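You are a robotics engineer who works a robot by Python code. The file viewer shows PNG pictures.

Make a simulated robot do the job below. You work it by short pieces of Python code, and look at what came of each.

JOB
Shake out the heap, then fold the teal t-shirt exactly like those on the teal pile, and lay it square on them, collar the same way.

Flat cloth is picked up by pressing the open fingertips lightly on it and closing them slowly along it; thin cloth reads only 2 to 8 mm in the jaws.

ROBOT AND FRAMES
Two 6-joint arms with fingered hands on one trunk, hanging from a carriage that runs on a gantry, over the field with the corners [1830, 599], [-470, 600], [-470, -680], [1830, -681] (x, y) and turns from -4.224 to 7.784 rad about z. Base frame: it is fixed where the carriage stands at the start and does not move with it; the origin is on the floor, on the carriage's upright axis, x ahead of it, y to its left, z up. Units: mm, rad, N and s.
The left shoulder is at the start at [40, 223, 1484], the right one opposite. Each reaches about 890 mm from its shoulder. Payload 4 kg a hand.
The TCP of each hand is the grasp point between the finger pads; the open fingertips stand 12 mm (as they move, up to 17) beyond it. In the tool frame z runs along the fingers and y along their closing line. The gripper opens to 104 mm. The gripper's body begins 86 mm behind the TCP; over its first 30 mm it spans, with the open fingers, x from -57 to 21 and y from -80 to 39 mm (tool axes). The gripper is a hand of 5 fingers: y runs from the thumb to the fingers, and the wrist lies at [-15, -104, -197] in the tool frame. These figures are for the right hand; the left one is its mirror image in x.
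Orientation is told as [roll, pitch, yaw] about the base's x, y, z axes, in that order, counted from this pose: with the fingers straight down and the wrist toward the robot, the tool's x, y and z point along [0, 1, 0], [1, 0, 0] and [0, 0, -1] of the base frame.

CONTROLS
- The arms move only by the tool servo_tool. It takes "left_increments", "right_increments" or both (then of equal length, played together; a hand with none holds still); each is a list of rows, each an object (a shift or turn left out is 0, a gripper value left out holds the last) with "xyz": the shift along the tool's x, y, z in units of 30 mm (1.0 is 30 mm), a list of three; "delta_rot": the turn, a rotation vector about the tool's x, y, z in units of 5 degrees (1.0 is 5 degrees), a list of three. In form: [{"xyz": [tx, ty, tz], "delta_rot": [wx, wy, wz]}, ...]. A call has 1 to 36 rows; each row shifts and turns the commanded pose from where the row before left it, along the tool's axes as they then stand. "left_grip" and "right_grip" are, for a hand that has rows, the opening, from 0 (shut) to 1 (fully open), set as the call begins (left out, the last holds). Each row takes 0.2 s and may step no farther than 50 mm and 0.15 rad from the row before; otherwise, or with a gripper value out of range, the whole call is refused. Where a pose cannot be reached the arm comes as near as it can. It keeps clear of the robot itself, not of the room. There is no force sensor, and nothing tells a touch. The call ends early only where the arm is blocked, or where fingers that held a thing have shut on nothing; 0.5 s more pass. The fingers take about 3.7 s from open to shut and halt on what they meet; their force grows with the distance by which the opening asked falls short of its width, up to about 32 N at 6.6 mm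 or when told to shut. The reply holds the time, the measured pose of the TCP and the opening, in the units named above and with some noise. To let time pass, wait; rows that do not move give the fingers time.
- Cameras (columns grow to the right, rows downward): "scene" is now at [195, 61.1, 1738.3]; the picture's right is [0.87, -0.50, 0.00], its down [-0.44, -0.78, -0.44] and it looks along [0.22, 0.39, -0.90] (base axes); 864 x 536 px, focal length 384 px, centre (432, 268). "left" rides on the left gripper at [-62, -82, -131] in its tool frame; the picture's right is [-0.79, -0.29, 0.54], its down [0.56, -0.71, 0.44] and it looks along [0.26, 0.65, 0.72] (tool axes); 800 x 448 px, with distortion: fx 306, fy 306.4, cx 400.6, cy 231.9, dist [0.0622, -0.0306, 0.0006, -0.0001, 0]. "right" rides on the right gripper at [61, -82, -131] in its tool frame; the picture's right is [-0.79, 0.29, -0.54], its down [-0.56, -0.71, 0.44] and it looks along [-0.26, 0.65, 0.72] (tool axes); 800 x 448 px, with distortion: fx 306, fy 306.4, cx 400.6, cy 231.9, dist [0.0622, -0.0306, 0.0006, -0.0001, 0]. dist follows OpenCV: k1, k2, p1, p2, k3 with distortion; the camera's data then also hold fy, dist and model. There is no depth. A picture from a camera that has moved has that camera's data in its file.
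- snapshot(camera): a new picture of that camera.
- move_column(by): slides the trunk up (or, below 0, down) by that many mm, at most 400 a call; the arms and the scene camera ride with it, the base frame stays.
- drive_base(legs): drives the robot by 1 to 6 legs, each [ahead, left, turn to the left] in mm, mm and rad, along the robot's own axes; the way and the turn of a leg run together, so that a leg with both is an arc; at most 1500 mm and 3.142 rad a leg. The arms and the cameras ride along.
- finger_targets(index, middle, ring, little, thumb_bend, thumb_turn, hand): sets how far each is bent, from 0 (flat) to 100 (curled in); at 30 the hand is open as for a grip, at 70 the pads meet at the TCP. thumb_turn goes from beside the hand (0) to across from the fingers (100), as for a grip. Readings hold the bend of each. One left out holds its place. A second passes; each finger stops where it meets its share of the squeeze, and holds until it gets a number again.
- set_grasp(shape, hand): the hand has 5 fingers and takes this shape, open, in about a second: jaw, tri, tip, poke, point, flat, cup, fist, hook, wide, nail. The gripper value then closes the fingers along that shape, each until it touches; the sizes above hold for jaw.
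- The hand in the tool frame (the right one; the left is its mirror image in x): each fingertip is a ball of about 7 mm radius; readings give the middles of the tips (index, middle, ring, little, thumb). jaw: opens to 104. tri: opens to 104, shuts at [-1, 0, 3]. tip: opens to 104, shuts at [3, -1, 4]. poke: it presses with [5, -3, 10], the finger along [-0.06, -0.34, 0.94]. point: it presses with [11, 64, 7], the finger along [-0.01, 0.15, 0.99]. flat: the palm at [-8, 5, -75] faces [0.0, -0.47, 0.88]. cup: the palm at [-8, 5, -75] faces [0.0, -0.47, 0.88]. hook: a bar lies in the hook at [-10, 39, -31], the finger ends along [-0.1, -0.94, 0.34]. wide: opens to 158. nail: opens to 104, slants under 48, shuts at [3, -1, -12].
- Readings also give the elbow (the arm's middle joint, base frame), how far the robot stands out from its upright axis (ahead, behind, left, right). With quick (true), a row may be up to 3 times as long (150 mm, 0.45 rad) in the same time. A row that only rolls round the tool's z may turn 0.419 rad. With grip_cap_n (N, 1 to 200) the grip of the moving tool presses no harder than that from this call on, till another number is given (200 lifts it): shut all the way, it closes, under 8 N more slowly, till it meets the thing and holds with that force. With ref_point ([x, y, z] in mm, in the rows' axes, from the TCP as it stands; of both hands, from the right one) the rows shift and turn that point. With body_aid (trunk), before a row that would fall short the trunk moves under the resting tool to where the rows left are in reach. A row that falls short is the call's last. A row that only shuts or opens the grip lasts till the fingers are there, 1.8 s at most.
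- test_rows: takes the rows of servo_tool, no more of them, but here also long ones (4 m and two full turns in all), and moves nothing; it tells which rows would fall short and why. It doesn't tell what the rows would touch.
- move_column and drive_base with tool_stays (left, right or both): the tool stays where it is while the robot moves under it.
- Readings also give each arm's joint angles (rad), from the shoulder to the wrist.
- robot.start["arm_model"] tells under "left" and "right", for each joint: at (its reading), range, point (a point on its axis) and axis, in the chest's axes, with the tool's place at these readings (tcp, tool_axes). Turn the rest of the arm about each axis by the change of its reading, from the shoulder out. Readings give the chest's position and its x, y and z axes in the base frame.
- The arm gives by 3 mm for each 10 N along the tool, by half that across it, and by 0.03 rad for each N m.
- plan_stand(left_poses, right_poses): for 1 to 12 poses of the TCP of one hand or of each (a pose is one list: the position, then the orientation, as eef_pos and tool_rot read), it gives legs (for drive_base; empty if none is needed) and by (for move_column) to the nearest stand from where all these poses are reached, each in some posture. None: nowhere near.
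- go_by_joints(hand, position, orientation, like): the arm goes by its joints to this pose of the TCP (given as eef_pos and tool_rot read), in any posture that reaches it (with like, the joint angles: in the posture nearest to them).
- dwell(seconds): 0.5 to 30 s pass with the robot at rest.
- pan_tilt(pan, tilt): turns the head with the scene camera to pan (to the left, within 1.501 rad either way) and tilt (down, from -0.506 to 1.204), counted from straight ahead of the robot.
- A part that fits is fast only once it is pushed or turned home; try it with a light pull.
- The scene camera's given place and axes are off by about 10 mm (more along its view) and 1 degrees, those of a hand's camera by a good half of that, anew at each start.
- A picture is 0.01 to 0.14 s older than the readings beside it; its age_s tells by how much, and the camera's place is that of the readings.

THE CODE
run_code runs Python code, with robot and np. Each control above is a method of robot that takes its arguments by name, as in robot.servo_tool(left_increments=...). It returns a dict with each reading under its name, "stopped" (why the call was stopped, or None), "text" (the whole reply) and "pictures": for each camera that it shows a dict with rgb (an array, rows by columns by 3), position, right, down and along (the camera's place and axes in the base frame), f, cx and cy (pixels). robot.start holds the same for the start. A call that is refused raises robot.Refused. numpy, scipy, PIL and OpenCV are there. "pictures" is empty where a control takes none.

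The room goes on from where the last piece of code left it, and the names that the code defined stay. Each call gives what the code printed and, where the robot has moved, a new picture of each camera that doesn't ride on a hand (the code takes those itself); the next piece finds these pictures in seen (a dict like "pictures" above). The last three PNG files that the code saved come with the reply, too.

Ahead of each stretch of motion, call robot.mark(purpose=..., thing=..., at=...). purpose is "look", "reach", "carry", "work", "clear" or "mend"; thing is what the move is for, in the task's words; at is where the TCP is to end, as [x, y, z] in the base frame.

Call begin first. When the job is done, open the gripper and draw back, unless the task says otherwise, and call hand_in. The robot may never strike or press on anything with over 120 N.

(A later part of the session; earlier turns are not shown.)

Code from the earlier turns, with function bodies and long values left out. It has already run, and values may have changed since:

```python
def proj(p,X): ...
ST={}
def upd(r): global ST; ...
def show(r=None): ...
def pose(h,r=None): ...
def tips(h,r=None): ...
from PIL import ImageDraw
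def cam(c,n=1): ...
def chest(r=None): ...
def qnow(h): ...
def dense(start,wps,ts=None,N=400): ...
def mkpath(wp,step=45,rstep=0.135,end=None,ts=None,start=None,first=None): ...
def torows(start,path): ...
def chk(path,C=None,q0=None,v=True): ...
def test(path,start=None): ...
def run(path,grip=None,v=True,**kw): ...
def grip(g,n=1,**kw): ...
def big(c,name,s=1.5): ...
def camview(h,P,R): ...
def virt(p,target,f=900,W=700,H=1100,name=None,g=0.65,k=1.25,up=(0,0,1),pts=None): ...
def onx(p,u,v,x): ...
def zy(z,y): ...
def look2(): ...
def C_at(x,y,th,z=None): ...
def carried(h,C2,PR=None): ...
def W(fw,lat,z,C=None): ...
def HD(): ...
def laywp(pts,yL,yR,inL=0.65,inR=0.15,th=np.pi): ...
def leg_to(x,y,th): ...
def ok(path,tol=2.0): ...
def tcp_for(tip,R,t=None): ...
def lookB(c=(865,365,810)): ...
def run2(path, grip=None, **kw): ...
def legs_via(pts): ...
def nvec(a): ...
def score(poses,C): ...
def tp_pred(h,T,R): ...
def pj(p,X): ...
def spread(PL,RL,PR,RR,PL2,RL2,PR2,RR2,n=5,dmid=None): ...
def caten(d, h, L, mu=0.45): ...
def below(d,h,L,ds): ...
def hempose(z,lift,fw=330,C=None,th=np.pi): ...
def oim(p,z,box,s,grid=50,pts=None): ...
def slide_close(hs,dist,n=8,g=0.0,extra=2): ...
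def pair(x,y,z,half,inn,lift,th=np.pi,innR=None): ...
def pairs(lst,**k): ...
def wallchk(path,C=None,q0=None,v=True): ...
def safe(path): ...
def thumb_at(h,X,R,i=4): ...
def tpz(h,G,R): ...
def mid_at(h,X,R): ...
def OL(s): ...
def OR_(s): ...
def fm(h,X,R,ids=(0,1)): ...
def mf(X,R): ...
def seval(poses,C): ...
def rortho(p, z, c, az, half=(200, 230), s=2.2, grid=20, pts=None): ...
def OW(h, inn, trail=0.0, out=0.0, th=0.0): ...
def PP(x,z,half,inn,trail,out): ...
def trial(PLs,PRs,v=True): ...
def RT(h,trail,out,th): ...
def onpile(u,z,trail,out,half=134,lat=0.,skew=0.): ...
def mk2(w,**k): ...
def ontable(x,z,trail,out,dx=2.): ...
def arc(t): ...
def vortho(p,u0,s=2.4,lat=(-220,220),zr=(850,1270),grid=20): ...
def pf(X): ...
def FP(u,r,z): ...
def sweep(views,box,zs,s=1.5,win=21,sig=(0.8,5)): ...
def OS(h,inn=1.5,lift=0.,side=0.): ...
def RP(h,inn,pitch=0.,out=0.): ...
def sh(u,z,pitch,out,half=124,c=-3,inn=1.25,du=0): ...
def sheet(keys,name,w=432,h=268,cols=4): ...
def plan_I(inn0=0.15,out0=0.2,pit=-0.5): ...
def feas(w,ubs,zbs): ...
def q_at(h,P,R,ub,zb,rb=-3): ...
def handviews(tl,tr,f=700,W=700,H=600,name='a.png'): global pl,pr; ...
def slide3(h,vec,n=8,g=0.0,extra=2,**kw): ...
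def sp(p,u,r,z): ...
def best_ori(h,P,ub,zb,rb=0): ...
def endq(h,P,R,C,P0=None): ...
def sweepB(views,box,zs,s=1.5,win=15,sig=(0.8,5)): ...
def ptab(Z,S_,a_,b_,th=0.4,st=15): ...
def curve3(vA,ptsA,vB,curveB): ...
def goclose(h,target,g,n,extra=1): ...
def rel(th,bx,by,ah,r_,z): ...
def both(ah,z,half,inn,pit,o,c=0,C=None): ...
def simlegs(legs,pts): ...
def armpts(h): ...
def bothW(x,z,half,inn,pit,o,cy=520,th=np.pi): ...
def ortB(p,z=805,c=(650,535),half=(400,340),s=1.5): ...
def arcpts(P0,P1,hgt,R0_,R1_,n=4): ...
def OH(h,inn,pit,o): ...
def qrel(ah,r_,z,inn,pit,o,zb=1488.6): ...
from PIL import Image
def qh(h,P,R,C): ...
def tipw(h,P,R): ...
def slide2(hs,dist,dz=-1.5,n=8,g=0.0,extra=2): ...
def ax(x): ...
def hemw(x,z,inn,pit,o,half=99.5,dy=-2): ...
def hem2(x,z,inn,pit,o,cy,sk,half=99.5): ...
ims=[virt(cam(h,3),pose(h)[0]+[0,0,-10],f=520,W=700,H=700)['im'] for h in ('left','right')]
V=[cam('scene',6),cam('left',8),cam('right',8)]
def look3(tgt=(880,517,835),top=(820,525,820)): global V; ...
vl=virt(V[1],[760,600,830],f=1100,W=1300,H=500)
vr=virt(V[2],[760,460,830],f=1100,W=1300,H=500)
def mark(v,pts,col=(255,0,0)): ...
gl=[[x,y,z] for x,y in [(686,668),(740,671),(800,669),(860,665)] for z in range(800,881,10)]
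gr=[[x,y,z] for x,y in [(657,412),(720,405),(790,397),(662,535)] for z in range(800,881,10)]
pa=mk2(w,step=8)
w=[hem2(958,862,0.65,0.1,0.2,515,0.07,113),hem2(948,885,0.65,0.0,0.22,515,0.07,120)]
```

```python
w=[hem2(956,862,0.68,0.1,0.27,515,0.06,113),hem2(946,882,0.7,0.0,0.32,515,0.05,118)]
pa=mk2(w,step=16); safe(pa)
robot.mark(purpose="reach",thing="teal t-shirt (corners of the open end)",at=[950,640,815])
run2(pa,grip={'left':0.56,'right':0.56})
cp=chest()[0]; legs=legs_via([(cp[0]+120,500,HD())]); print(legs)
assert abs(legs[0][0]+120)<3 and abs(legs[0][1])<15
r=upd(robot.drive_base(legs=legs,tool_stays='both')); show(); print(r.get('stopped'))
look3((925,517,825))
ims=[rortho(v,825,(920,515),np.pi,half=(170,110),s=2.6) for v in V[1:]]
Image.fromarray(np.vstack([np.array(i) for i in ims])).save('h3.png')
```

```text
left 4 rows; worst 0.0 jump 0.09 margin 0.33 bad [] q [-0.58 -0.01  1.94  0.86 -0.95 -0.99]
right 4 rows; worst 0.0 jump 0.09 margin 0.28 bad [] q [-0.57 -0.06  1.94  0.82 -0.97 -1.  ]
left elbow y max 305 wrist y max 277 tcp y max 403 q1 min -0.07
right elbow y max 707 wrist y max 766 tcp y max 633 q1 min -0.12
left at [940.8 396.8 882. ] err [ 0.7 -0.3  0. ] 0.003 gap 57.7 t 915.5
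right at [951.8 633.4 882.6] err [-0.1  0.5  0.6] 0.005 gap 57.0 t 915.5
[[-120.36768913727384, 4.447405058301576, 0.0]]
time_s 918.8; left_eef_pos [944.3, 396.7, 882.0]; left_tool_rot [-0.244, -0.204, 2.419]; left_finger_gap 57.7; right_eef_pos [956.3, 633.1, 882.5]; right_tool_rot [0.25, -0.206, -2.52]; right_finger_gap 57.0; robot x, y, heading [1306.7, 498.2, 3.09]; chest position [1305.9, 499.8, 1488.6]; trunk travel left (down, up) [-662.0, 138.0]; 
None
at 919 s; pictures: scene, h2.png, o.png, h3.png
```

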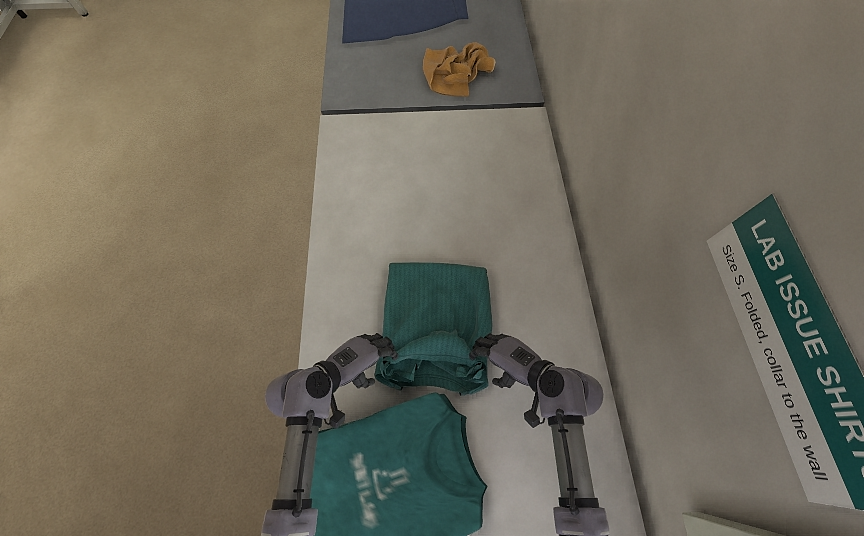

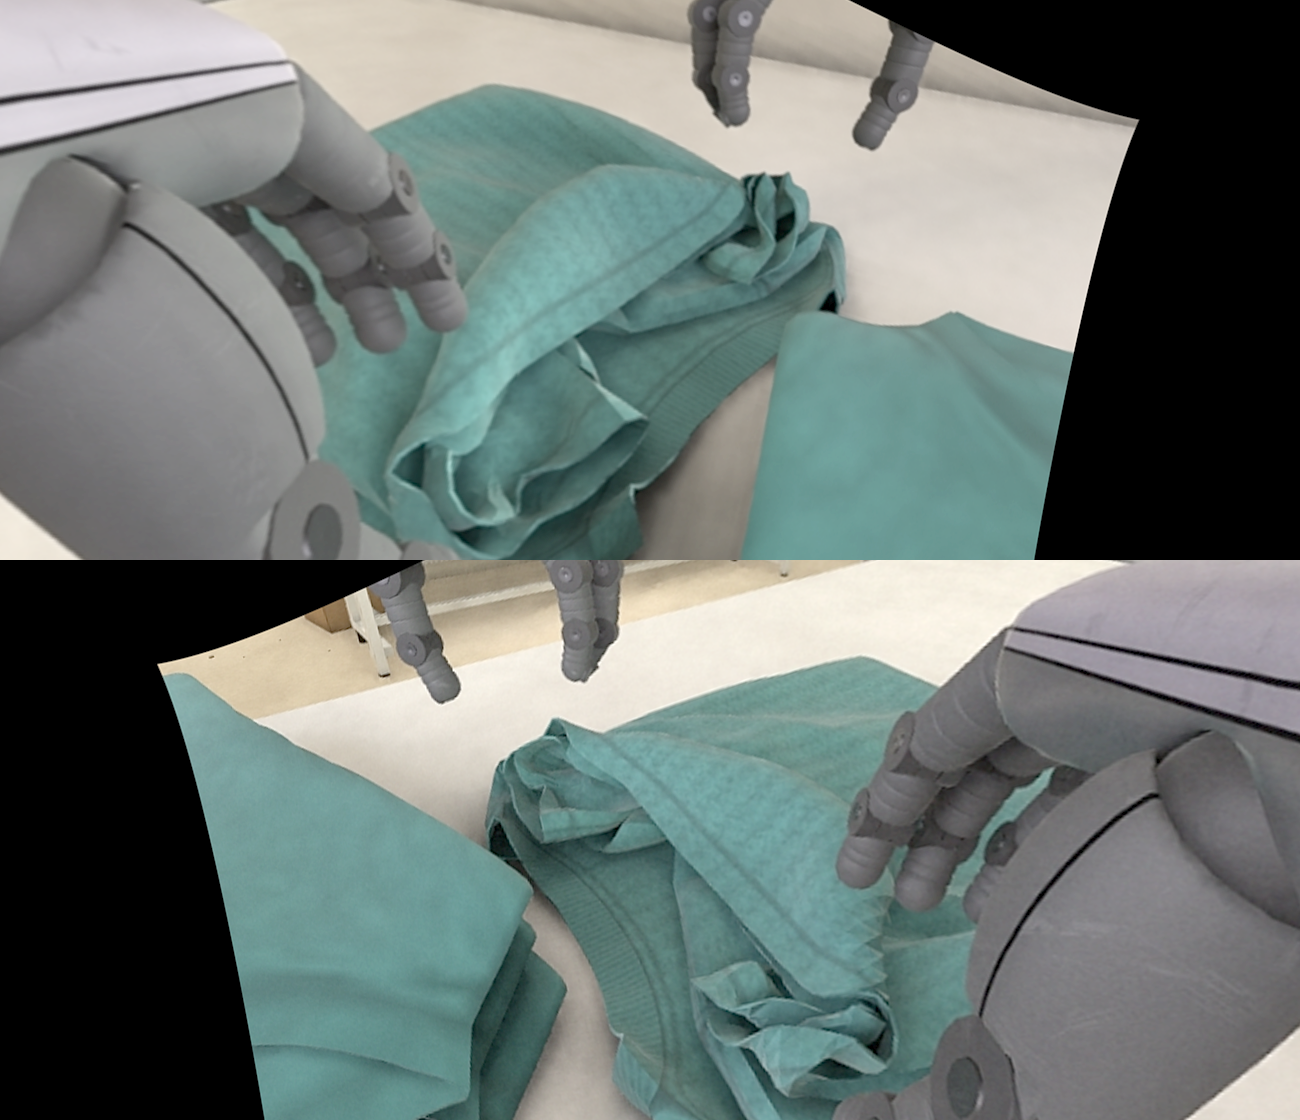

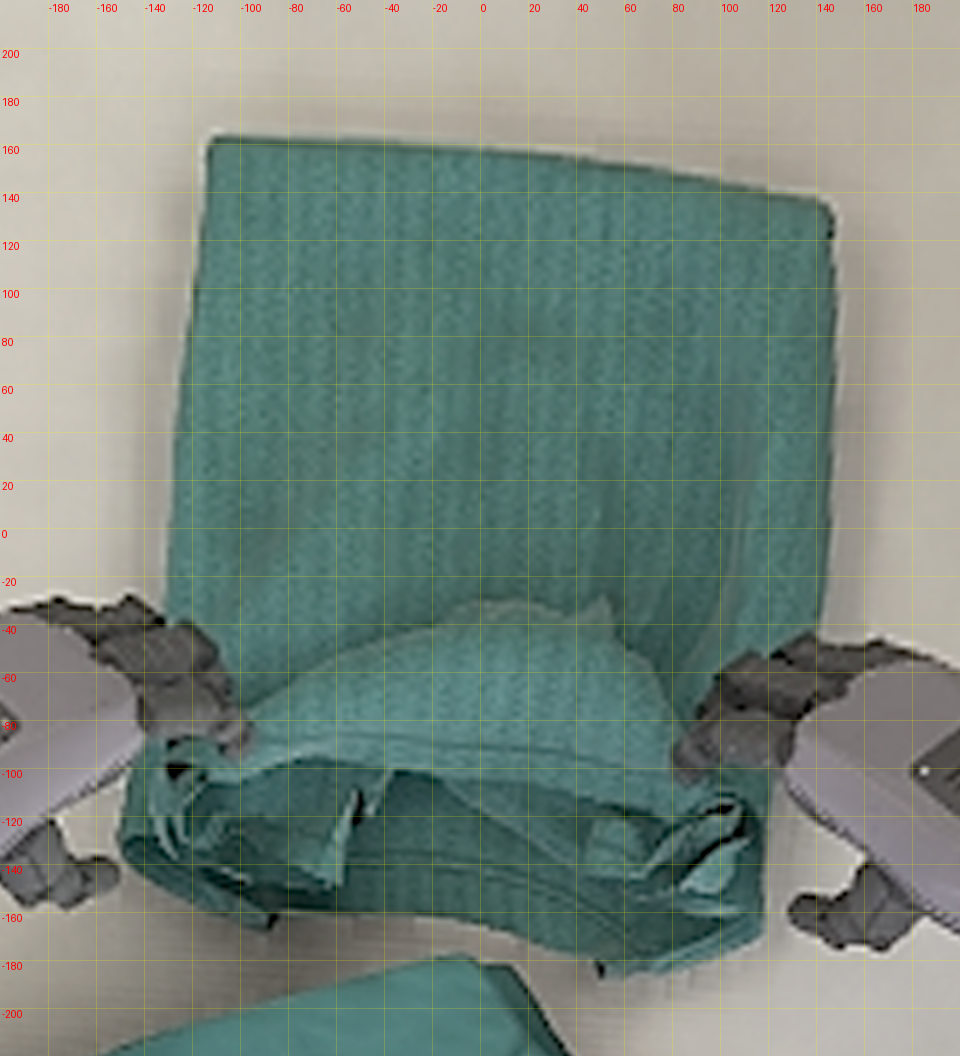

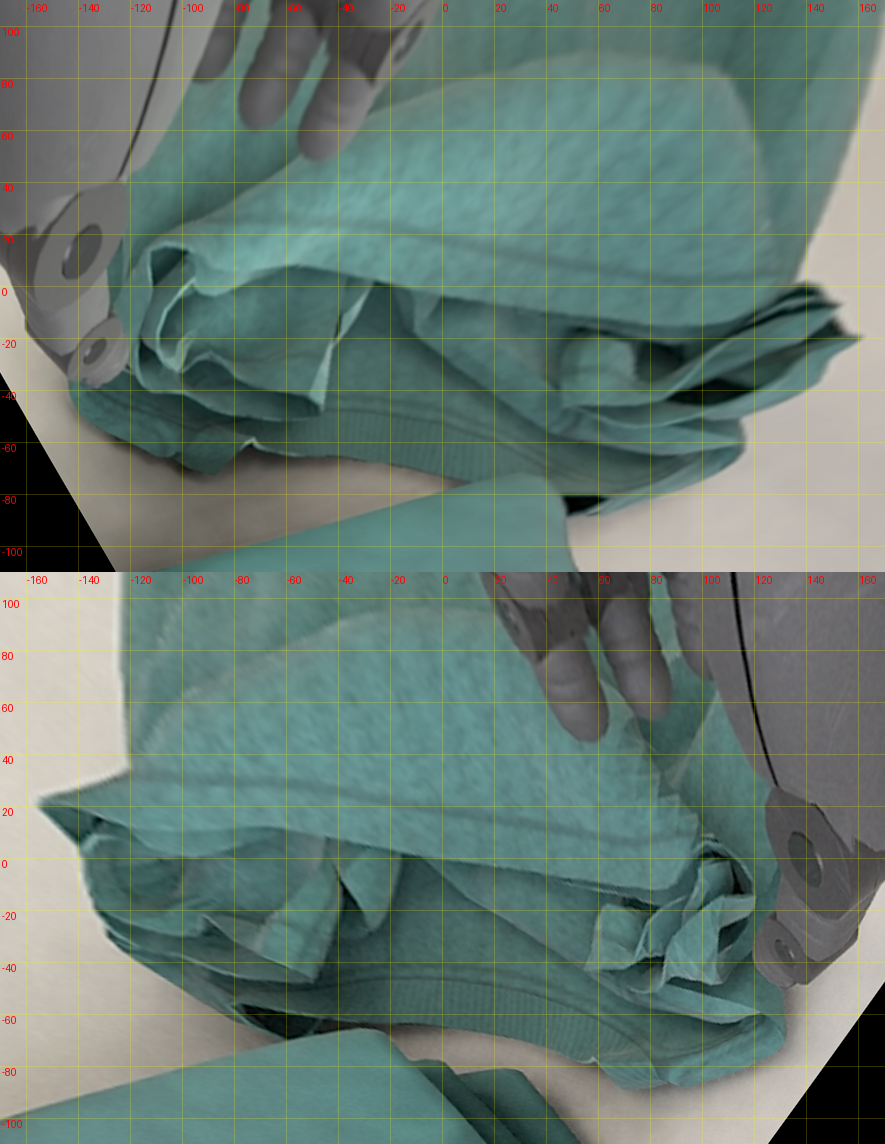

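```python
th=np.pi-0.055
RL=OW('left',0.6,0.04,0.2,th); RR=OW('right',0.6,0.04,0.2,th)
pa=mkpath({'left':[(np.array([942,400,850.]),RL),(np.array([941.5,400.5,817.5]),RL)],'right':[(np.array([962,622,850.]),RR),(np.array([962,621.5,817.5]),RR)]},step=14,end=6); safe(pa)
robot.mark(purpose="reach",thing="teal t-shirt (corners of the open end)",at=[962,621.5,817.5])
run2(pa,grip={'left':0.635,'right':0.635})
for h in ('left','right'): print(h,np.round(tips(h),1).tolist())
def look4(f=650,dz=0):
    global V
    V=[cam('scene',4),cam('left',5),cam('right',5)]
    a=[virt(V[1],pose('left')[0]+[0,0,dz],f=f,W=700,H=520)['im'],virt(V[2],pose('right')[0]+[0,0,dz],f=f,W=700,H=520)['im']]
    b=[virt(V[2],pose('left')[0]+[0,0,dz],f=f*2.2,W=700,H=520)['im'],virt(V[1],pose('right')[0]+[0,0,dz],f=f*2.2,W=700,H=520)['im']]
    Image.fromarray(np.vstack([np.hstack([np.array(i) for i in a]),np.hstack([np.array(i) for i in b])])).save('h.png')
look4()
```

```text
left 6 rows; worst 0.1 jump 0.08 margin 0.28 bad [] q [-0.21 -0.11  1.51  0.64 -0.8  -0.95]
right 6 rows; worst 0.2 jump 0.1 margin 0.24 bad [] q [-0.24 -0.14  1.52  0.61 -0.79 -0.95]
left elbow y max 318 wrist y max 287 tcp y max 400 q1 min -0.12
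right elbow y max 688 wrist y max 750 tcp y max 627 q1 min -0.16
left at [941.1 401.2 818.2] err [-0.4  0.7  0.7] 0.009 gap 65.1 t 920.4
right at [962.  621.8 818.9] err [0.  0.3 1.4] 0.003 gap 64.5 t 920.4
left [[914.8, 433.5, 821.5], [903.6, 418.4, 819.1], [891.5, 403.9, 820.5], [877.9, 382.2, 828.9], [973.0, 377.8, 809.2]]
right [[932.3, 593.3, 822.7], [922.8, 609.1, 819.0], [912.3, 625.0, 819.8], [902.6, 647.4, 828.0], [996.0, 641.9, 810.0]]
at 920 s; pictures: scene, h.png
```

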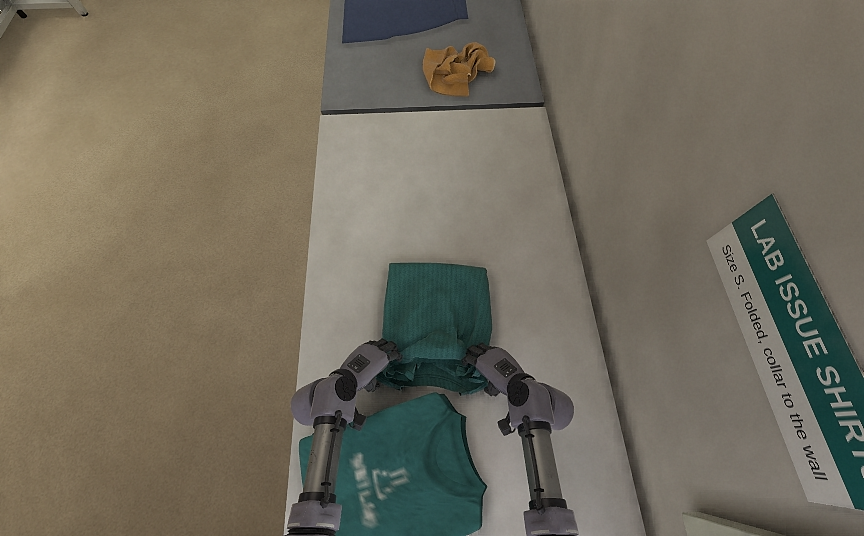

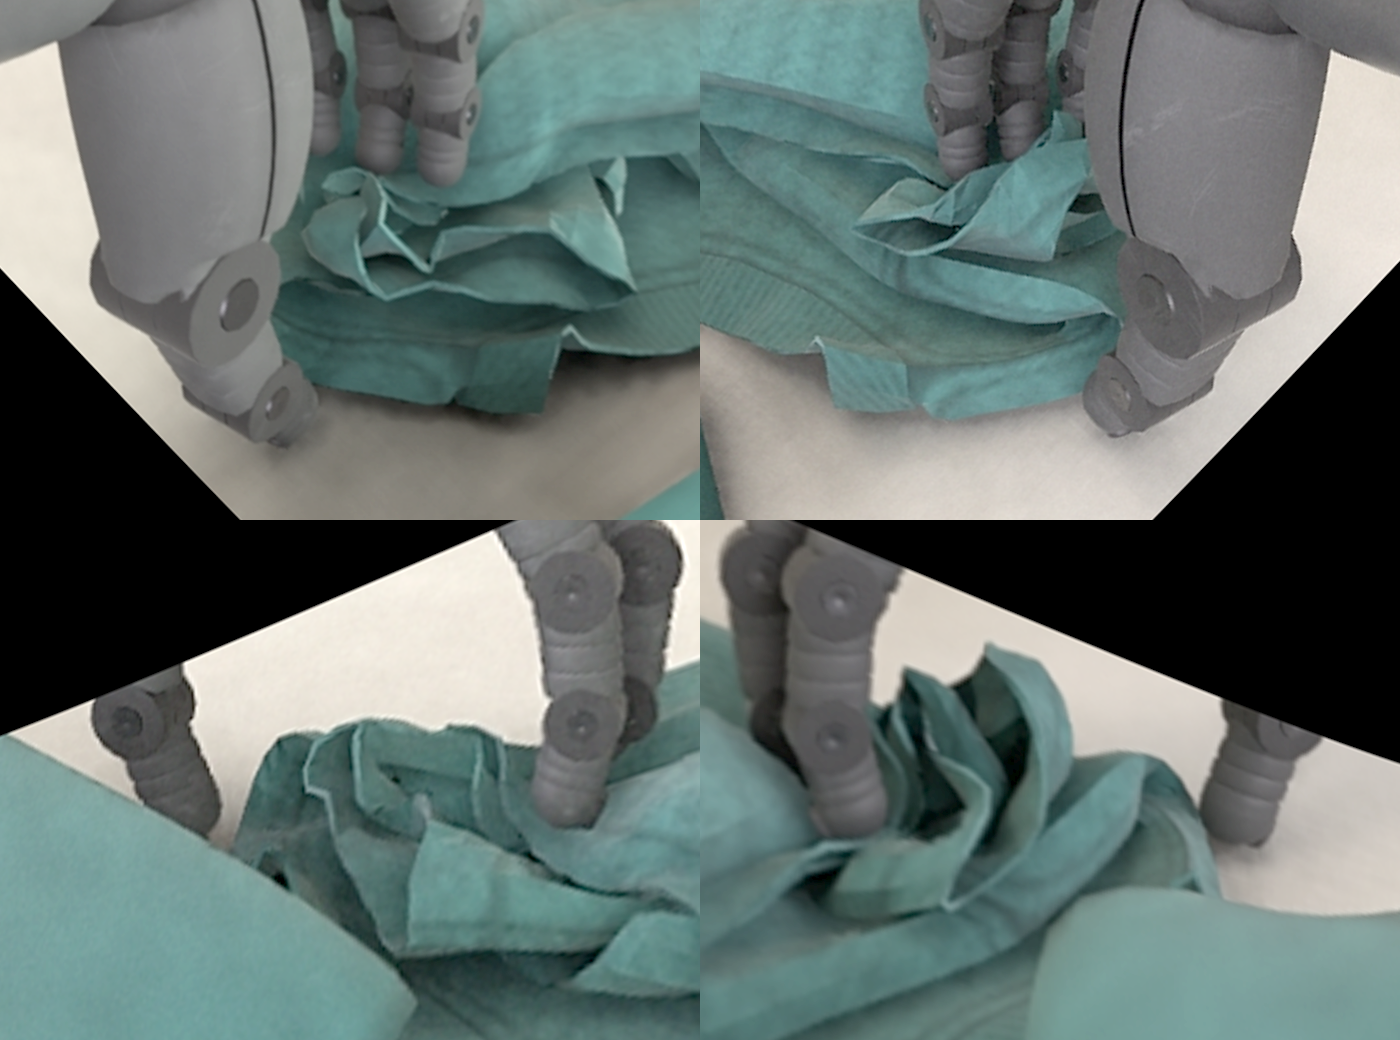

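```python
robot.mark(purpose="work",thing="teal t-shirt (pinch all layers)",at=[953,616,813])
slide2(('left','right'),-10,dz={'left':-2.3,'right':-3.0},n=5,g=0.43,extra=0)
look4()
```

```text
left gap 24.5 pos [948.3, 395.2, 817.2] bend [63.0, 60.0, 62.0, 62.0, 63.0, 100.0] t 922.0 None [[938.7, 411.4, 818.4], [925.6, 400.8, 815.1], [953.9, 392.9, 817.8]]
right gap 27.3 pos [967.1, 625.5, 818.0] bend [66.0, 56.0, 60.0, 61.0, 63.0, 100.0] t 922.0 None [[957.3, 612.1, 819.4], [939.5, 619.6, 817.4], [972.2, 627.5, 819.7]]
at 923 s; pictures: scene, h.png
```

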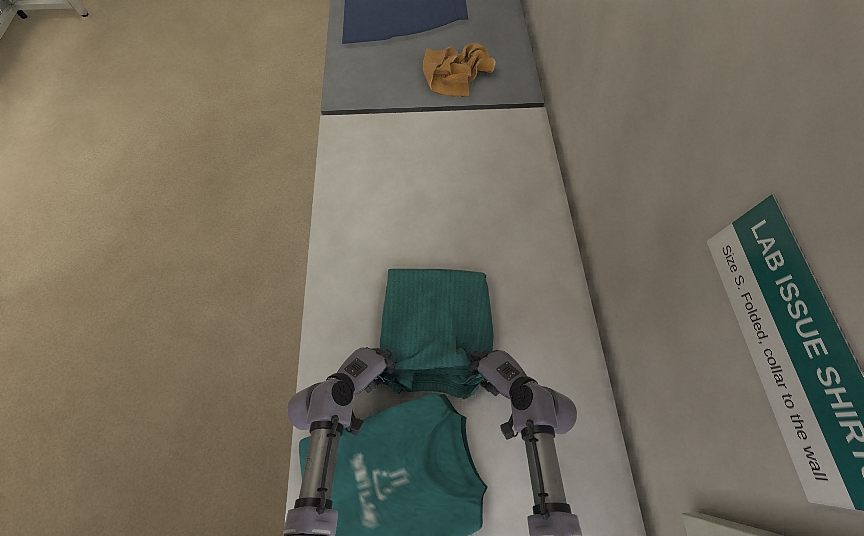

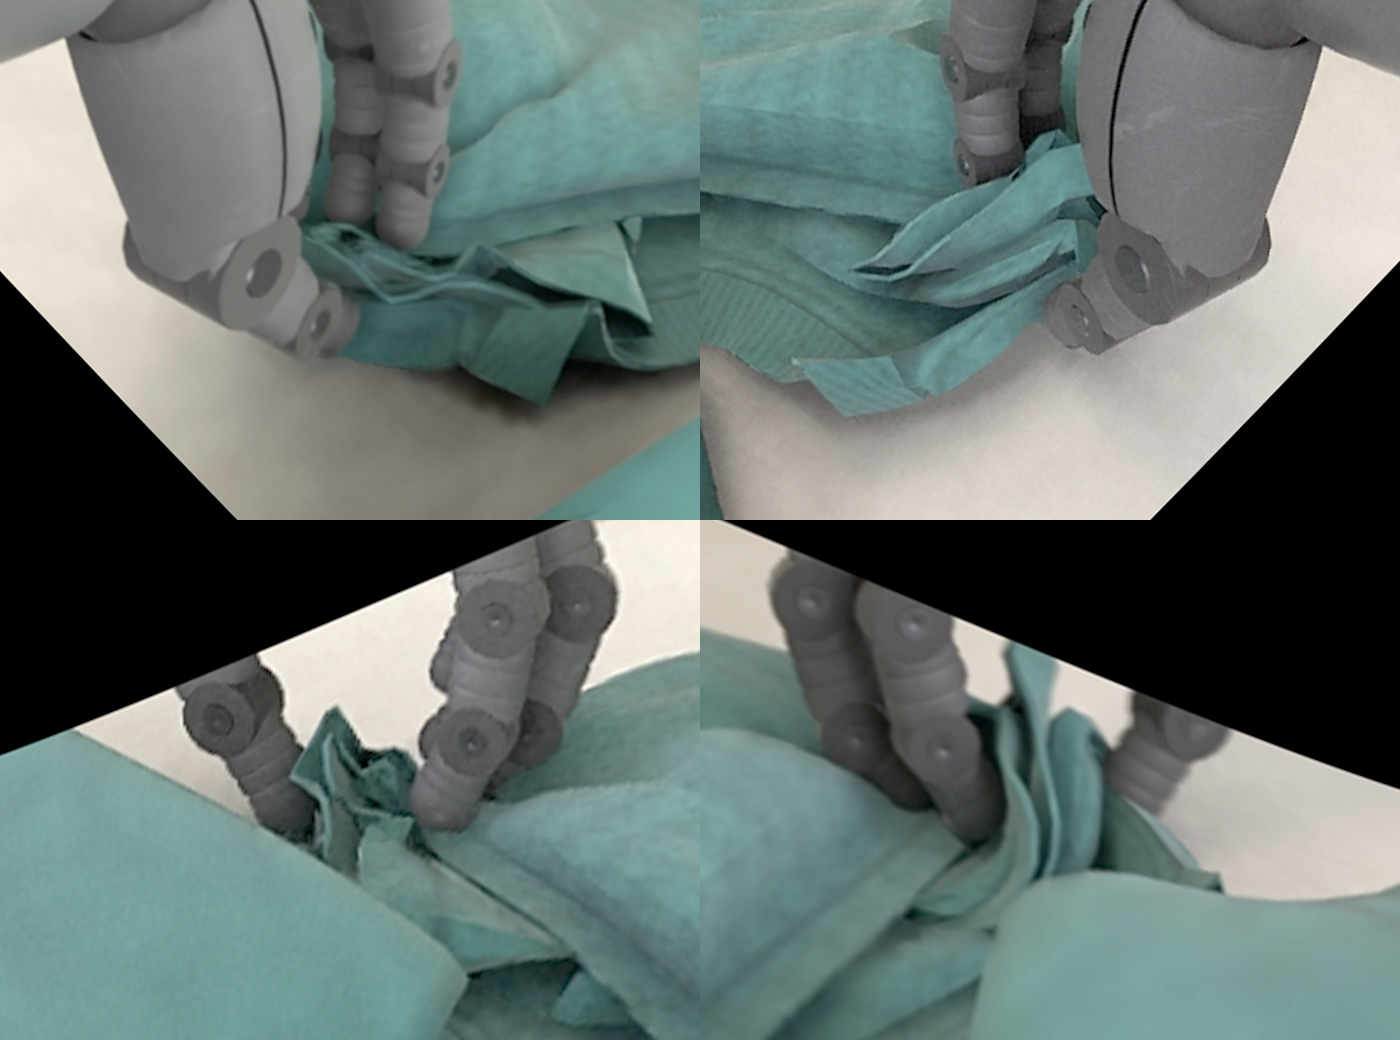

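```python
r=robot.snapshot(camera='scene'); 
print({k:r[k] for k in r if any(s in k for s in ('gap','bend','eef_pos','tips','time'))})
upd(r)
for h in ('left','right'): print(h,np.round(tips(h),1).tolist())
rortho(cam('scene',4),820,(850,515),np.pi,half=(200,220),s=2.4).save('o.png')
```

```text
{}
Traceback (most recent call last):
  File "code358", line 4, in <module>
    for h in ('left','right'): print(h,np.round(tips(h),1).tolist())
                                                ~~~~^^^
  File "code7", line 7, in tips
    P,R=pose(h,r);return P+np.array(r[h+'_fingertips'])@R.T
        ~~~~^^^^^
  File "code7", line 4, in pose
    return np.array(r[h+'_eef_pos'],float),Rof(r[h+'_tool_rot'])
                    ~^^^^^^^^^^^^^^
KeyError: 'left_eef_pos'
at 923 s; pictures: none, as the robot has not moved
```

```python
r=upd(robot.dwell(seconds=0.5)); show()
for h in ('left','right'): print(h,r[h+'_bend'],np.round(tips(h),1).tolist())
rortho(cam('scene',4),820,(850,515),np.pi,half=(200,220),s=2.4).save('o.png')
```

```text
time_s 923.3; left_eef_pos [948.5, 394.8, 817.4]; left_tool_rot [-0.143, -0.15, 2.491]; left_finger_gap 21.1; right_eef_pos [967.2, 625.7, 818.4]; right_tool_rot [0.143, -0.154, -2.599]; right_finger_gap 26.4; robot x, y, heading [1306.8, 498.2, 3.09]; chest position [1305.5, 499.8, 1488.7]; trunk travel left (down, up) [-662.0, 138.0]; 
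left [63.0, 60.0, 66.0, 67.0, 62.0, 100.0] [[940.4, 410.9, 816.2], [926.3, 399.3, 815.0], [922.5, 381.2, 814.5], [909.6, 365.1, 824.6], [962.6, 384.8, 811.8]]
right [63.0, 56.0, 64.0, 65.0, 60.0, 100.0] [[956.6, 611.4, 817.5], [940.3, 620.1, 816.3], [940.1, 640.2, 815.3], [931.2, 658.9, 825.4], [983.7, 635.0, 813.7]]
at 923 s; pictures: scene, o.png
```

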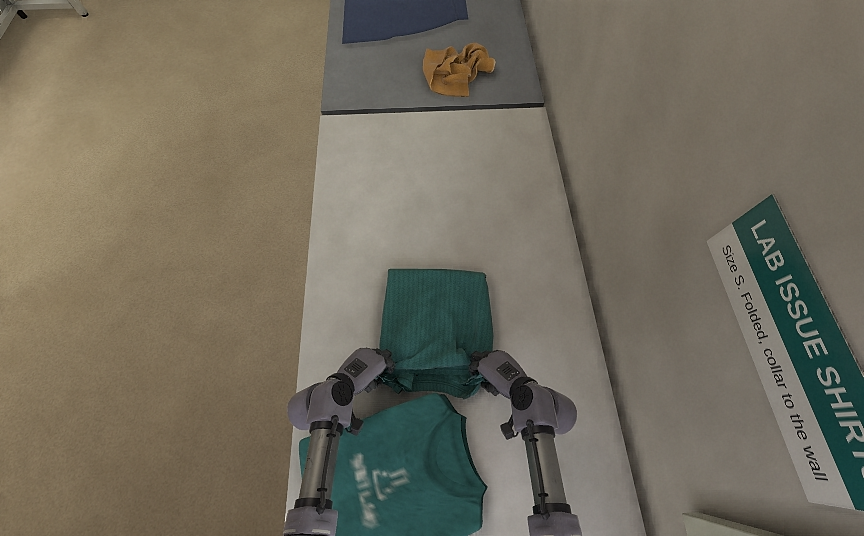

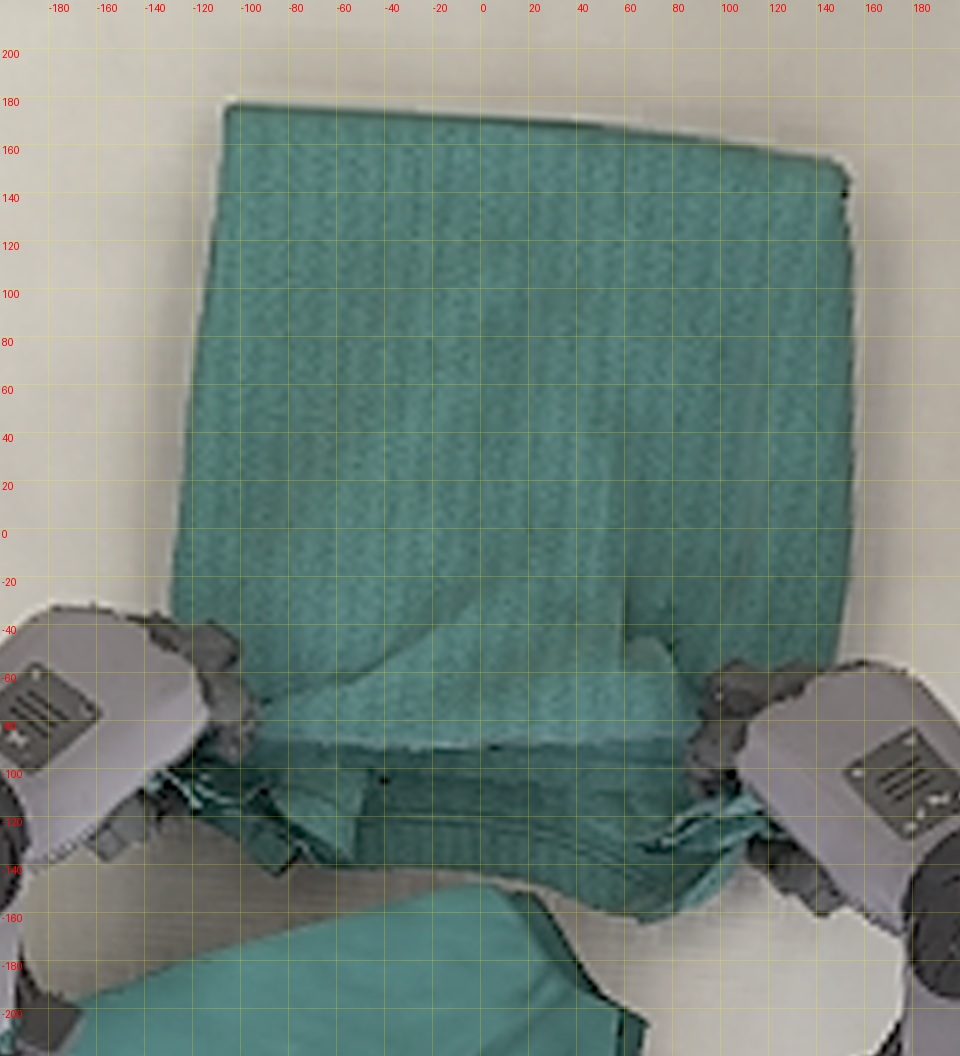

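```python
slide2(('left','right'),{'left':8,'right':10},dz=-1.5,n=5,g=0.0,extra=3)
look4()
```

```text
left gap 9.6 pos [942.2, 399.9, 817.6] bend [67.0, 65.0, 70.0, 70.0, 67.0, 100.0] t 925.5 None [[937.3, 411.3, 815.7], [924.6, 400.6, 814.3], [946.0, 397.7, 818.5]]
right gap 13.3 pos [958.9, 620.9, 818.8] bend [68.0, 63.0, 67.0, 69.0, 66.0, 100.0] t 925.5 None [[951.5, 607.9, 818.4], [939.7, 619.6, 816.6], [963.6, 622.5, 818.2]]
at 925 s; pictures: scene, h.png
```

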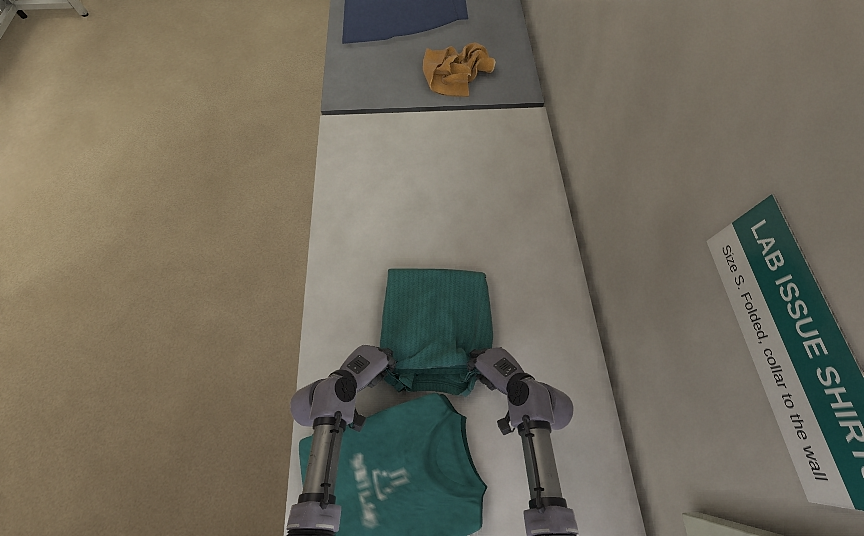

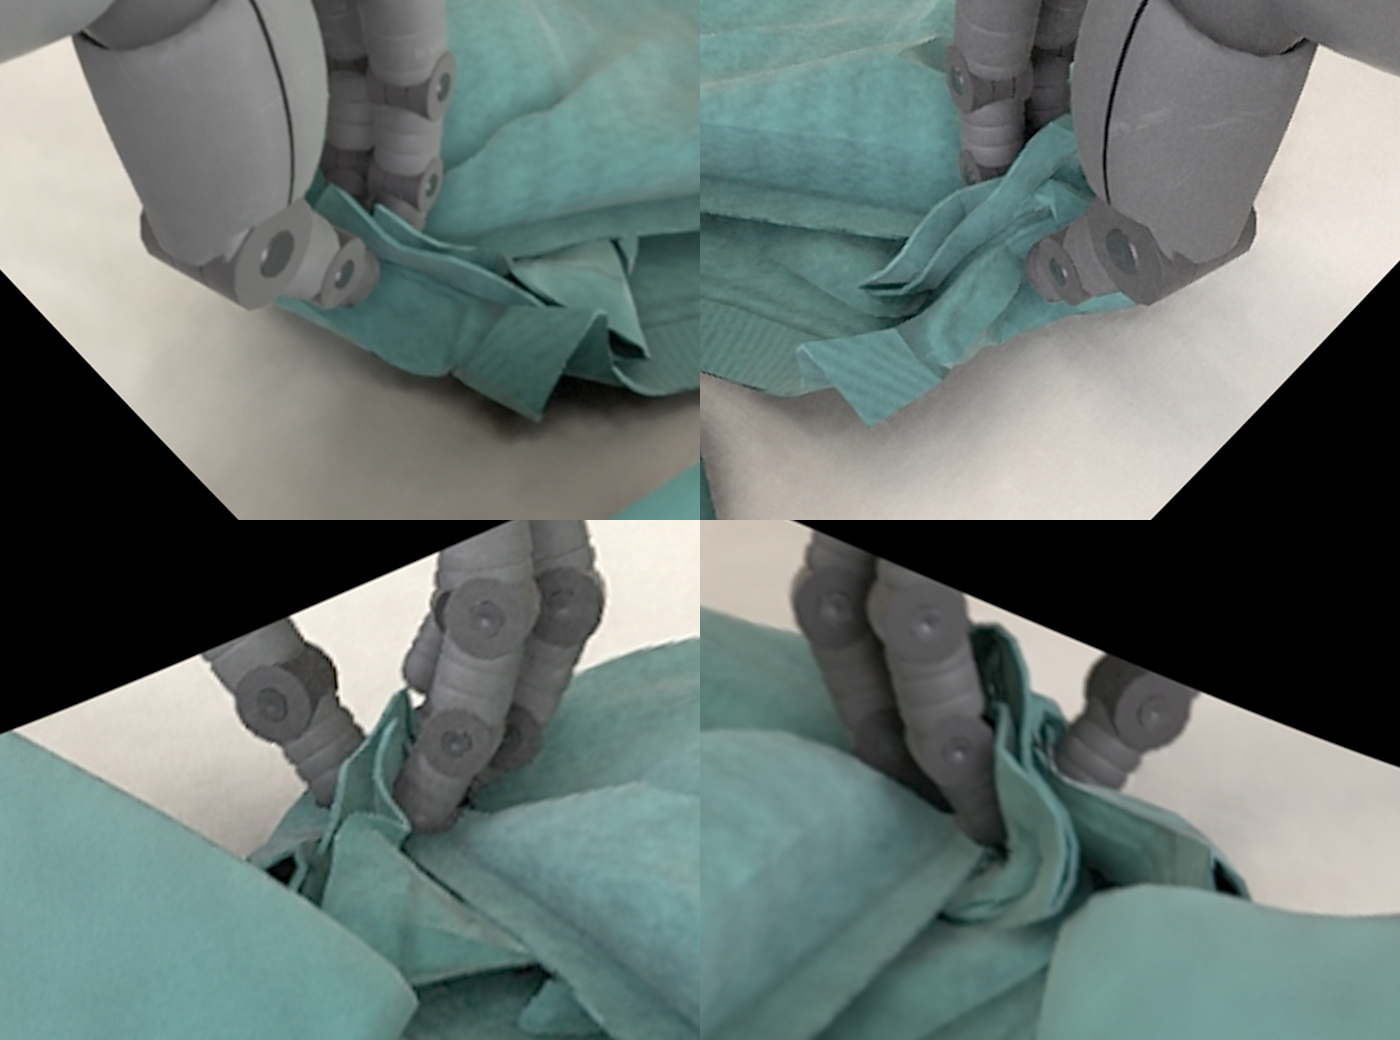

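```python
PL,_=pose('left'); PR,_=pose('right'); print(np.linalg.norm(PL-PR))
pa=mkpath({'left':[(PL+[-3,0,25],RL),(PL+[-14,0.5,62],RL)],'right':[(PR+[-4,0,25],RR),(PR+[-17,0.5,61],RR)]},step=12,first=7); safe(pa)
robot.mark(purpose="carry",thing="teal t-shirt (folded)",at=(PR+[-17,0.5,61]).tolist())
run(pa)
print(ST['left_bend'],ST['right_bend'])
look4(f=560,dz=-15)
```

```text
221.6333233067627
left 6 rows; worst 0.2 jump 0.04 margin 0.26 bad [] q [-0.25 -0.14  1.73  0.53 -0.96 -0.82]
right 6 rows; worst 0.0 jump 0.04 margin 0.22 bad [] q [-0.25 -0.19  1.73  0.49 -0.96 -0.83]
left elbow y max 323 wrist y max 287 tcp y max 400 q1 min -0.14
right elbow y max 671 wrist y max 726 tcp y max 621 q1 min -0.19
left at [929.5 400.4 876.2] err [ 1.3  0.  -3.4] 0.002 gap 5.3 t 927.3
right at [945.5 622.  873.7] err [ 3.6  0.6 -6.1] 0.012 gap 9.6 t 927.3
[66.0, 65.0, 71.0, 71.0, 68.0, 100.0] [67.0, 63.0, 67.0, 70.0, 67.0, 100.0]
at 927 s; pictures: scene, h.png
```

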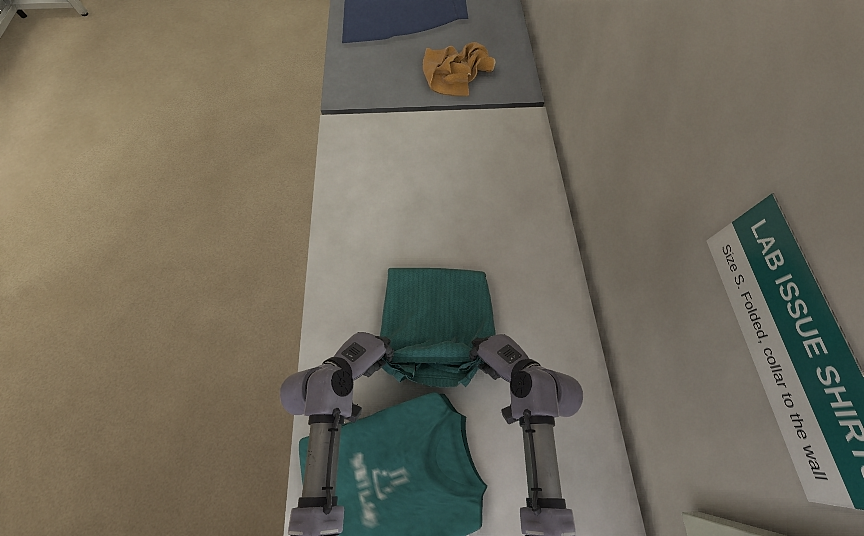

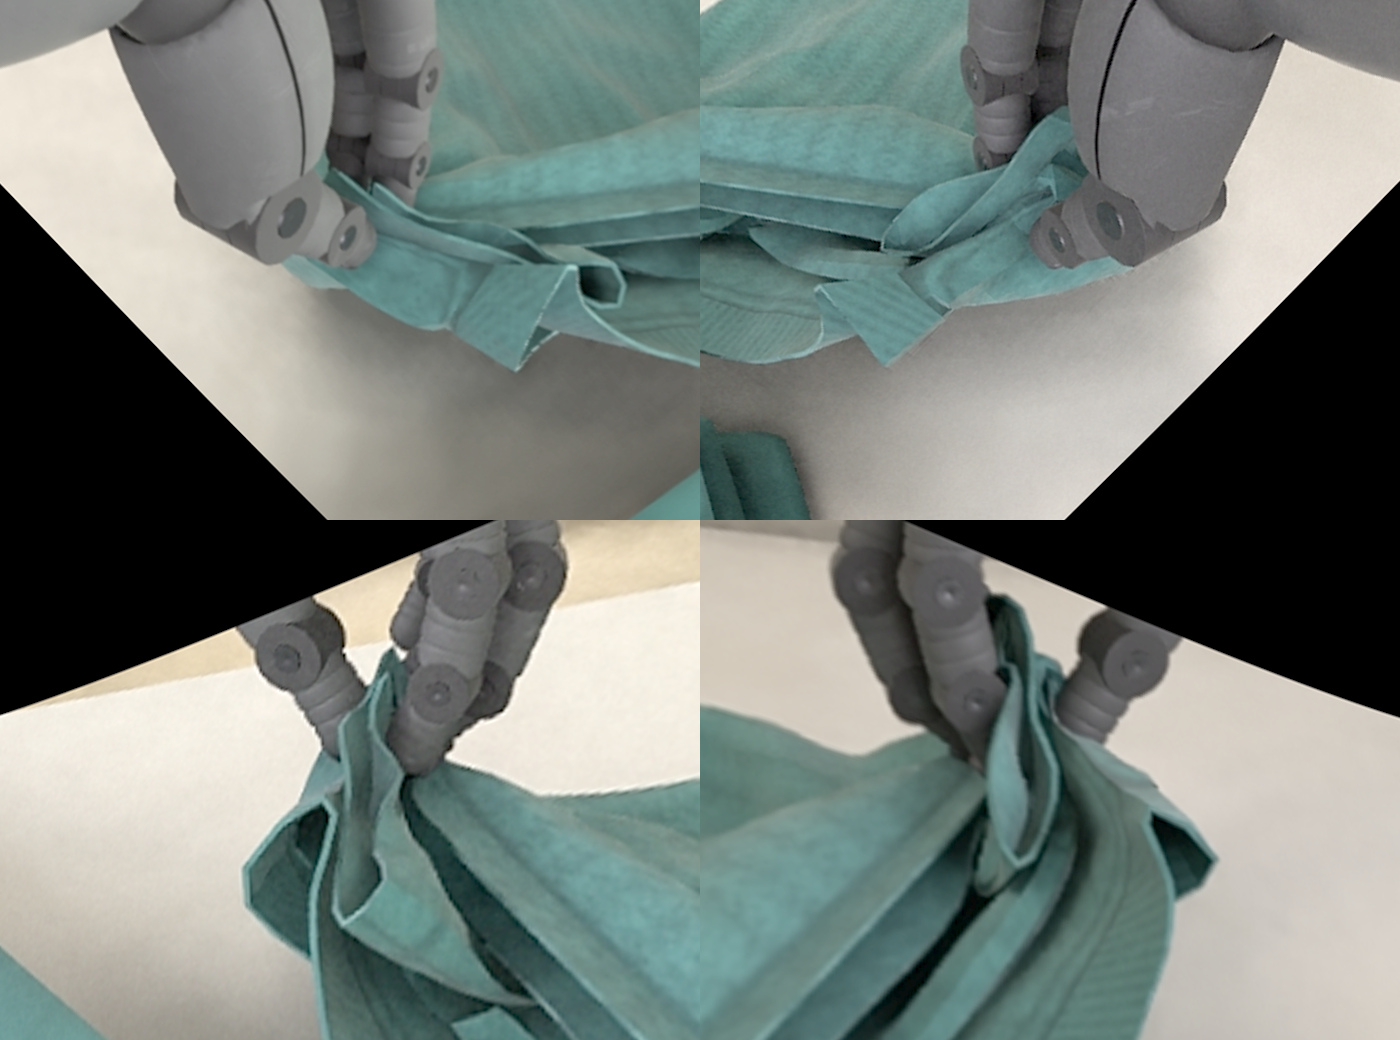

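```python
def trel(wps,dz=0,half=111,c=0):
    # wps: (ahead,z,inn,pit,out); tested from here with the trunk dz higher
    w=[both(a,z-dz,half,i,p,o,c) for a,z,i,p,o in wps]
    pa=mk2(w,step=45); rows={h+'_increments':torows(pose(h),pa[h]) for h in pa}
    if len(pa['left'])>36: return 'too long'
    t=robot.test_rows(**rows)['text']
    return 'ok' if 'every row is in reach' in t else t[:220]
for z in (1040,1060,1100,1140):
    for ah in (250,320,400,480):
        print(z,ah,[(inn,pit,o,qrel(ah,111,z,inn,pit,o)) for inn,pit,o in [(0.6,0,0.35),(0.7,0,0.45),(0.7,0,0.6),(0.7,0.3,0.45),(0.9,0.3,0.5),(0.7,-0.3,0.45)]])
for z in (885,845,815,785,747):
    print(z,[(ah,pit,qrel(ah,111,z,0.65,pit,0.2)) for ah in (400,440,480,520,560) for pit in (0,-0.3)])
```

```text
1040 250 [(0.6, 0, 0.35, '-0.19'), (0.7, 0, 0.45, ' 0.02'), (0.7, 0, 0.6, ' 0.20'), (0.7, 0.3, 0.45, ' 0.08'), (0.9, 0.3, 0.5, ' 0.23'), (0.7, -0.3, 0.45, '-0.00')]
1040 320 [(0.6, 0, 0.35, '-0.17'), (0.7, 0, 0.45, ' 0.01'), (0.7, 0, 0.6, ' 0.16'), (0.7, 0.3, 0.45, ' 0.05'), (0.9, 0.3, 0.5, ' 0.18'), (0.7, -0.3, 0.45, '-0.00')]
1040 400 [(0.6, 0, 0.35, '-0.13'), (0.7, 0, 0.45, ' 0.01'), (0.7, 0, 0.6, ' 0.12'), (0.7, 0.3, 0.45, ' 0.03'), (0.9, 0.3, 0.5, ' 0.14'), (0.7, -0.3, 0.45, '-0.00')]
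1040 480 [(0.6, 0, 0.35, '-0.10'), (0.7, 0, 0.45, ' 0.00'), (0.7, 0, 0.6, ' 0.09'), (0.7, 0.3, 0.45, ' 0.02'), (0.9, 0.3, 0.5, ' 0.11'), (0.7, -0.3, 0.45, '-0.00')]
1060 250 [(0.6, 0, 0.35, '-0.22'), (0.7, 0, 0.45, ' 0.02'), (0.7, 0, 0.6, ' 0.21'), (0.7, 0.3, 0.45, ' 0.08'), (0.9, 0.3, 0.5, ' 0.24'), (0.7, -0.3, 0.45, '-0.00')]
1060 320 [(0.6, 0, 0.35, '-0.18'), (0.7, 0, 0.45, ' 0.01'), (0.7, 0, 0.6, ' 0.16'), (0.7, 0.3, 0.45, ' 0.04'), (0.9, 0.3, 0.5, ' 0.19'), (0.7, -0.3, 0.45, '-0.00')]
1060 400 [(0.6, 0, 0.35, '-0.14'), (0.7, 0, 0.45, ' 0.00'), (0.7, 0, 0.6, ' 0.12'), (0.7, 0.3, 0.45, ' 0.03'), (0.9, 0.3, 0.5, ' 0.14'), (0.7, -0.3, 0.45, '-0.00')]
1060 480 [(0.6, 0, 0.35, '-0.10'), (0.7, 0, 0.45, ' 0.00'), (0.7, 0, 0.6, ' 0.09'), (0.7, 0.3, 0.45, ' 0.02'), (0.9, 0.3, 0.5, ' 0.11'), (0.7, -0.3, 0.45, '-0.00')]
1100 250 [(0.6, 0, 0.35, '  xx '), (0.7, 0, 0.45, '  xx '), (0.7, 0, 0.6, ' 0.24'), (0.7, 0.3, 0.45, '  xx '), (0.9, 0.3, 0.5, ' 0.28'), (0.7, -0.3, 0.45, ' 0.00')]
1100 320 [(0.6, 0, 0.35, '-0.23'), (0.7, 0, 0.45, ' 0.00'), (0.7, 0, 0.6, ' 0.19'), (0.7, 0.3, 0.45, ' 0.04'), (0.9, 0.3, 0.5, ' 0.21'), (0.7, -0.3, 0.45, ' 0.00')]
1100 400 [(0.6, 0, 0.35, '-0.16'), (0.7, 0, 0.45, ' 0.00'), (0.7, 0, 0.6, ' 0.14'), (0.7, 0.3, 0.45, ' 0.02'), (0.9, 0.3, 0.5, ' 0.16'), (0.7, -0.3, 0.45, ' 0.00')]
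1100 480 [(0.6, 0, 0.35, '-0.12'), (0.7, 0, 0.45, ' 0.00'), (0.7, 0, 0.6, ' 0.10'), (0.7, 0.3, 0.45, ' 0.01'), (0.9, 0.3, 0.5, ' 0.12'), (0.7, -0.3, 0.45, ' 0.00')]
1140 250 [(0.6, 0, 0.35, '  xx '), (0.7, 0, 0.45, '  xx '), (0.7, 0, 0.6, '  xx '), (0.7, 0.3, 0.45, '  xx '), (0.9, 0.3, 0.5, '  xx '), (0.7, -0.3, 0.45, '  xx ')]
1140 320 [(0.6, 0, 0.35, '  xx '), (0.7, 0, 0.45, '-0.00'), (0.7, 0, 0.6, ' 0.22'), (0.7, 0.3, 0.45, '  xx '), (0.9, 0.3, 0.5, ' 0.24'), (0.7, -0.3, 0.45, ' 0.01')]
1140 400 [(0.6, 0, 0.35, '-0.19'), (0.7, 0, 0.45, '-0.00'), (0.7, 0, 0.6, ' 0.15'), (0.7, 0.3, 0.45, ' 0.01'), (0.9, 0.3, 0.5, ' 0.17'), (0.7, -0.3, 0.45, ' 0.01')]
1140 480 [(0.6, 0, 0.35, '-0.13'), (0.7, 0, 0.45, '-0.00'), (0.7, 0, 0.6, ' 0.11'), (0.7, 0.3, 0.45, ' 0.01'), (0.9, 0.3, 0.5, ' 0.12'), (0.7, -0.3, 0.45, ' 0.00')]
885 [(400, 0, '-0.14'), (400, -0.3, '-0.14'), (440, 0, '-0.13'), (440, -0.3, '-0.12'), (480, 0, '-0.12'), (480, -0.3, '-0.11'), (520, 0, '-0.10'), (520, -0.3, '-0.10'), (560, 0, '-0.09'), (560, -0.3, '-0.09')]
845 [(400, 0, '-0.12'), (400, -0.3, '-0.12'), (440, 0, '-0.11'), (440, -0.3, '-0.11'), (480, 0, '-0.10'), (480, -0.3, '-0.10'), (520, 0, '-0.09'), (520, -0.3, '-0.09'), (560, 0, '-0.08'), (560, -0.3, '-0.08')]
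815 [(400, 0, '-0.10'), (400, -0.3, '-0.11'), (440, 0, '-0.10'), (440, -0.3, '-0.10'), (480, 0, '-0.09'), (480, -0.3, '-0.09'), (520, 0, '-0.08'), (520, -0.3, '-0.07'), (560, 0, '-0.05'), (560, -0.3, '  xx ')]
785 [(400, 0, '-0.09'), (400, -0.3, '-0.10'), (440, 0, '-0.08'), (440, -0.3, '-0.09'), (480, 0, '-0.07'), (480, -0.3, '-0.07'), (520, 0, '-0.06'), (520, -0.3, '  xx '), (560, 0, '  xx '), (560, -0.3, '  xx ')]
747 [(400, 0, '-0.07'), (400, -0.3, '-0.08'), (440, 0, '-0.06'), (440, -0.3, '-0.07'), (480, 0, '-0.04'), (480, -0.3, '  xx '), (520, 0, '  xx '), (520, -0.3, '  xx '), (560, 0, '  xx '), (560, -0.3, '  xx ')]
at 927 s; pictures: none, as the robot has not moved
```

```python
PL,_=pose('left'); PR,_=pose('right'); cp=chest()[0]; th=HD(); f_=np.array([np.cos(th),np.sin(th),0]); r__=np.array([np.sin(th),-np.cos(th),0])
print([(round((P-cp)@f_,1),round((P-cp)@r__,1)) for P in (PL,PR)])
for w in ([(395,960,0.62,0.0,0.3),(420,1060,0.68,-0.05,0.4),(400,1195,0.7,-0.1,0.45)],[(395,960,0.62,0.0,0.3),(420,1060,0.68,-0.1,0.4),(380,1195,0.7,-0.2,0.47)]):
    print(trel(w))
    pa=mk2([both(a,z,111,i,p,o) for a,z,i,p,o in w],step=30,first=10)
    try: safe(pa)
    except Exception as e: print(e)
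print(trel([(395,960,0.62,0.0,0.3),(420,1060,0.68,-0.05,0.4),(400,1195,0.7,-0.1,0.45),(540,1040,0.65,-0.2,0.35),(370,1040,0.65,-0.2,0.35),(540,885,0.6,-0.35,0.2)]))
```

```text
[(np.float64(371.1), np.float64(-118.6)), (np.float64(366.5), np.float64(103.5))]
ok
left 12 rows; worst 0.0 jump 0.09 margin 0.11 bad [] q [ 0.07  0.01  2.41  0.8  -1.79 -0.06]
right 12 rows; worst 0.0 jump 0.09 margin 0.11 bad [] q [ 0.07  0.01  2.41  0.8  -1.79 -0.06]
left elbow y max 323 wrist y max 286 tcp y max 410 q1 min -0.14
right elbow y max 730 wrist y max 785 tcp y max 632 q1 min -0.17
ok
left 13 rows; worst 0.0 jump 0.1 margin 0.08 bad [] q [ 0.06  0.04  2.43  0.86 -1.83  0.05]
right 13 rows; worst 0.0 jump 0.1 margin 0.08 bad [] q [ 0.06  0.04  2.43  0.86 -1.83  0.05]
left elbow y max 323 wrist y max 286 tcp y max 410 q1 min -0.14
right elbow y max 742 wrist y max 787 tcp y max 632 q1 min -0.17
ok
at 927 s; pictures: scene
```

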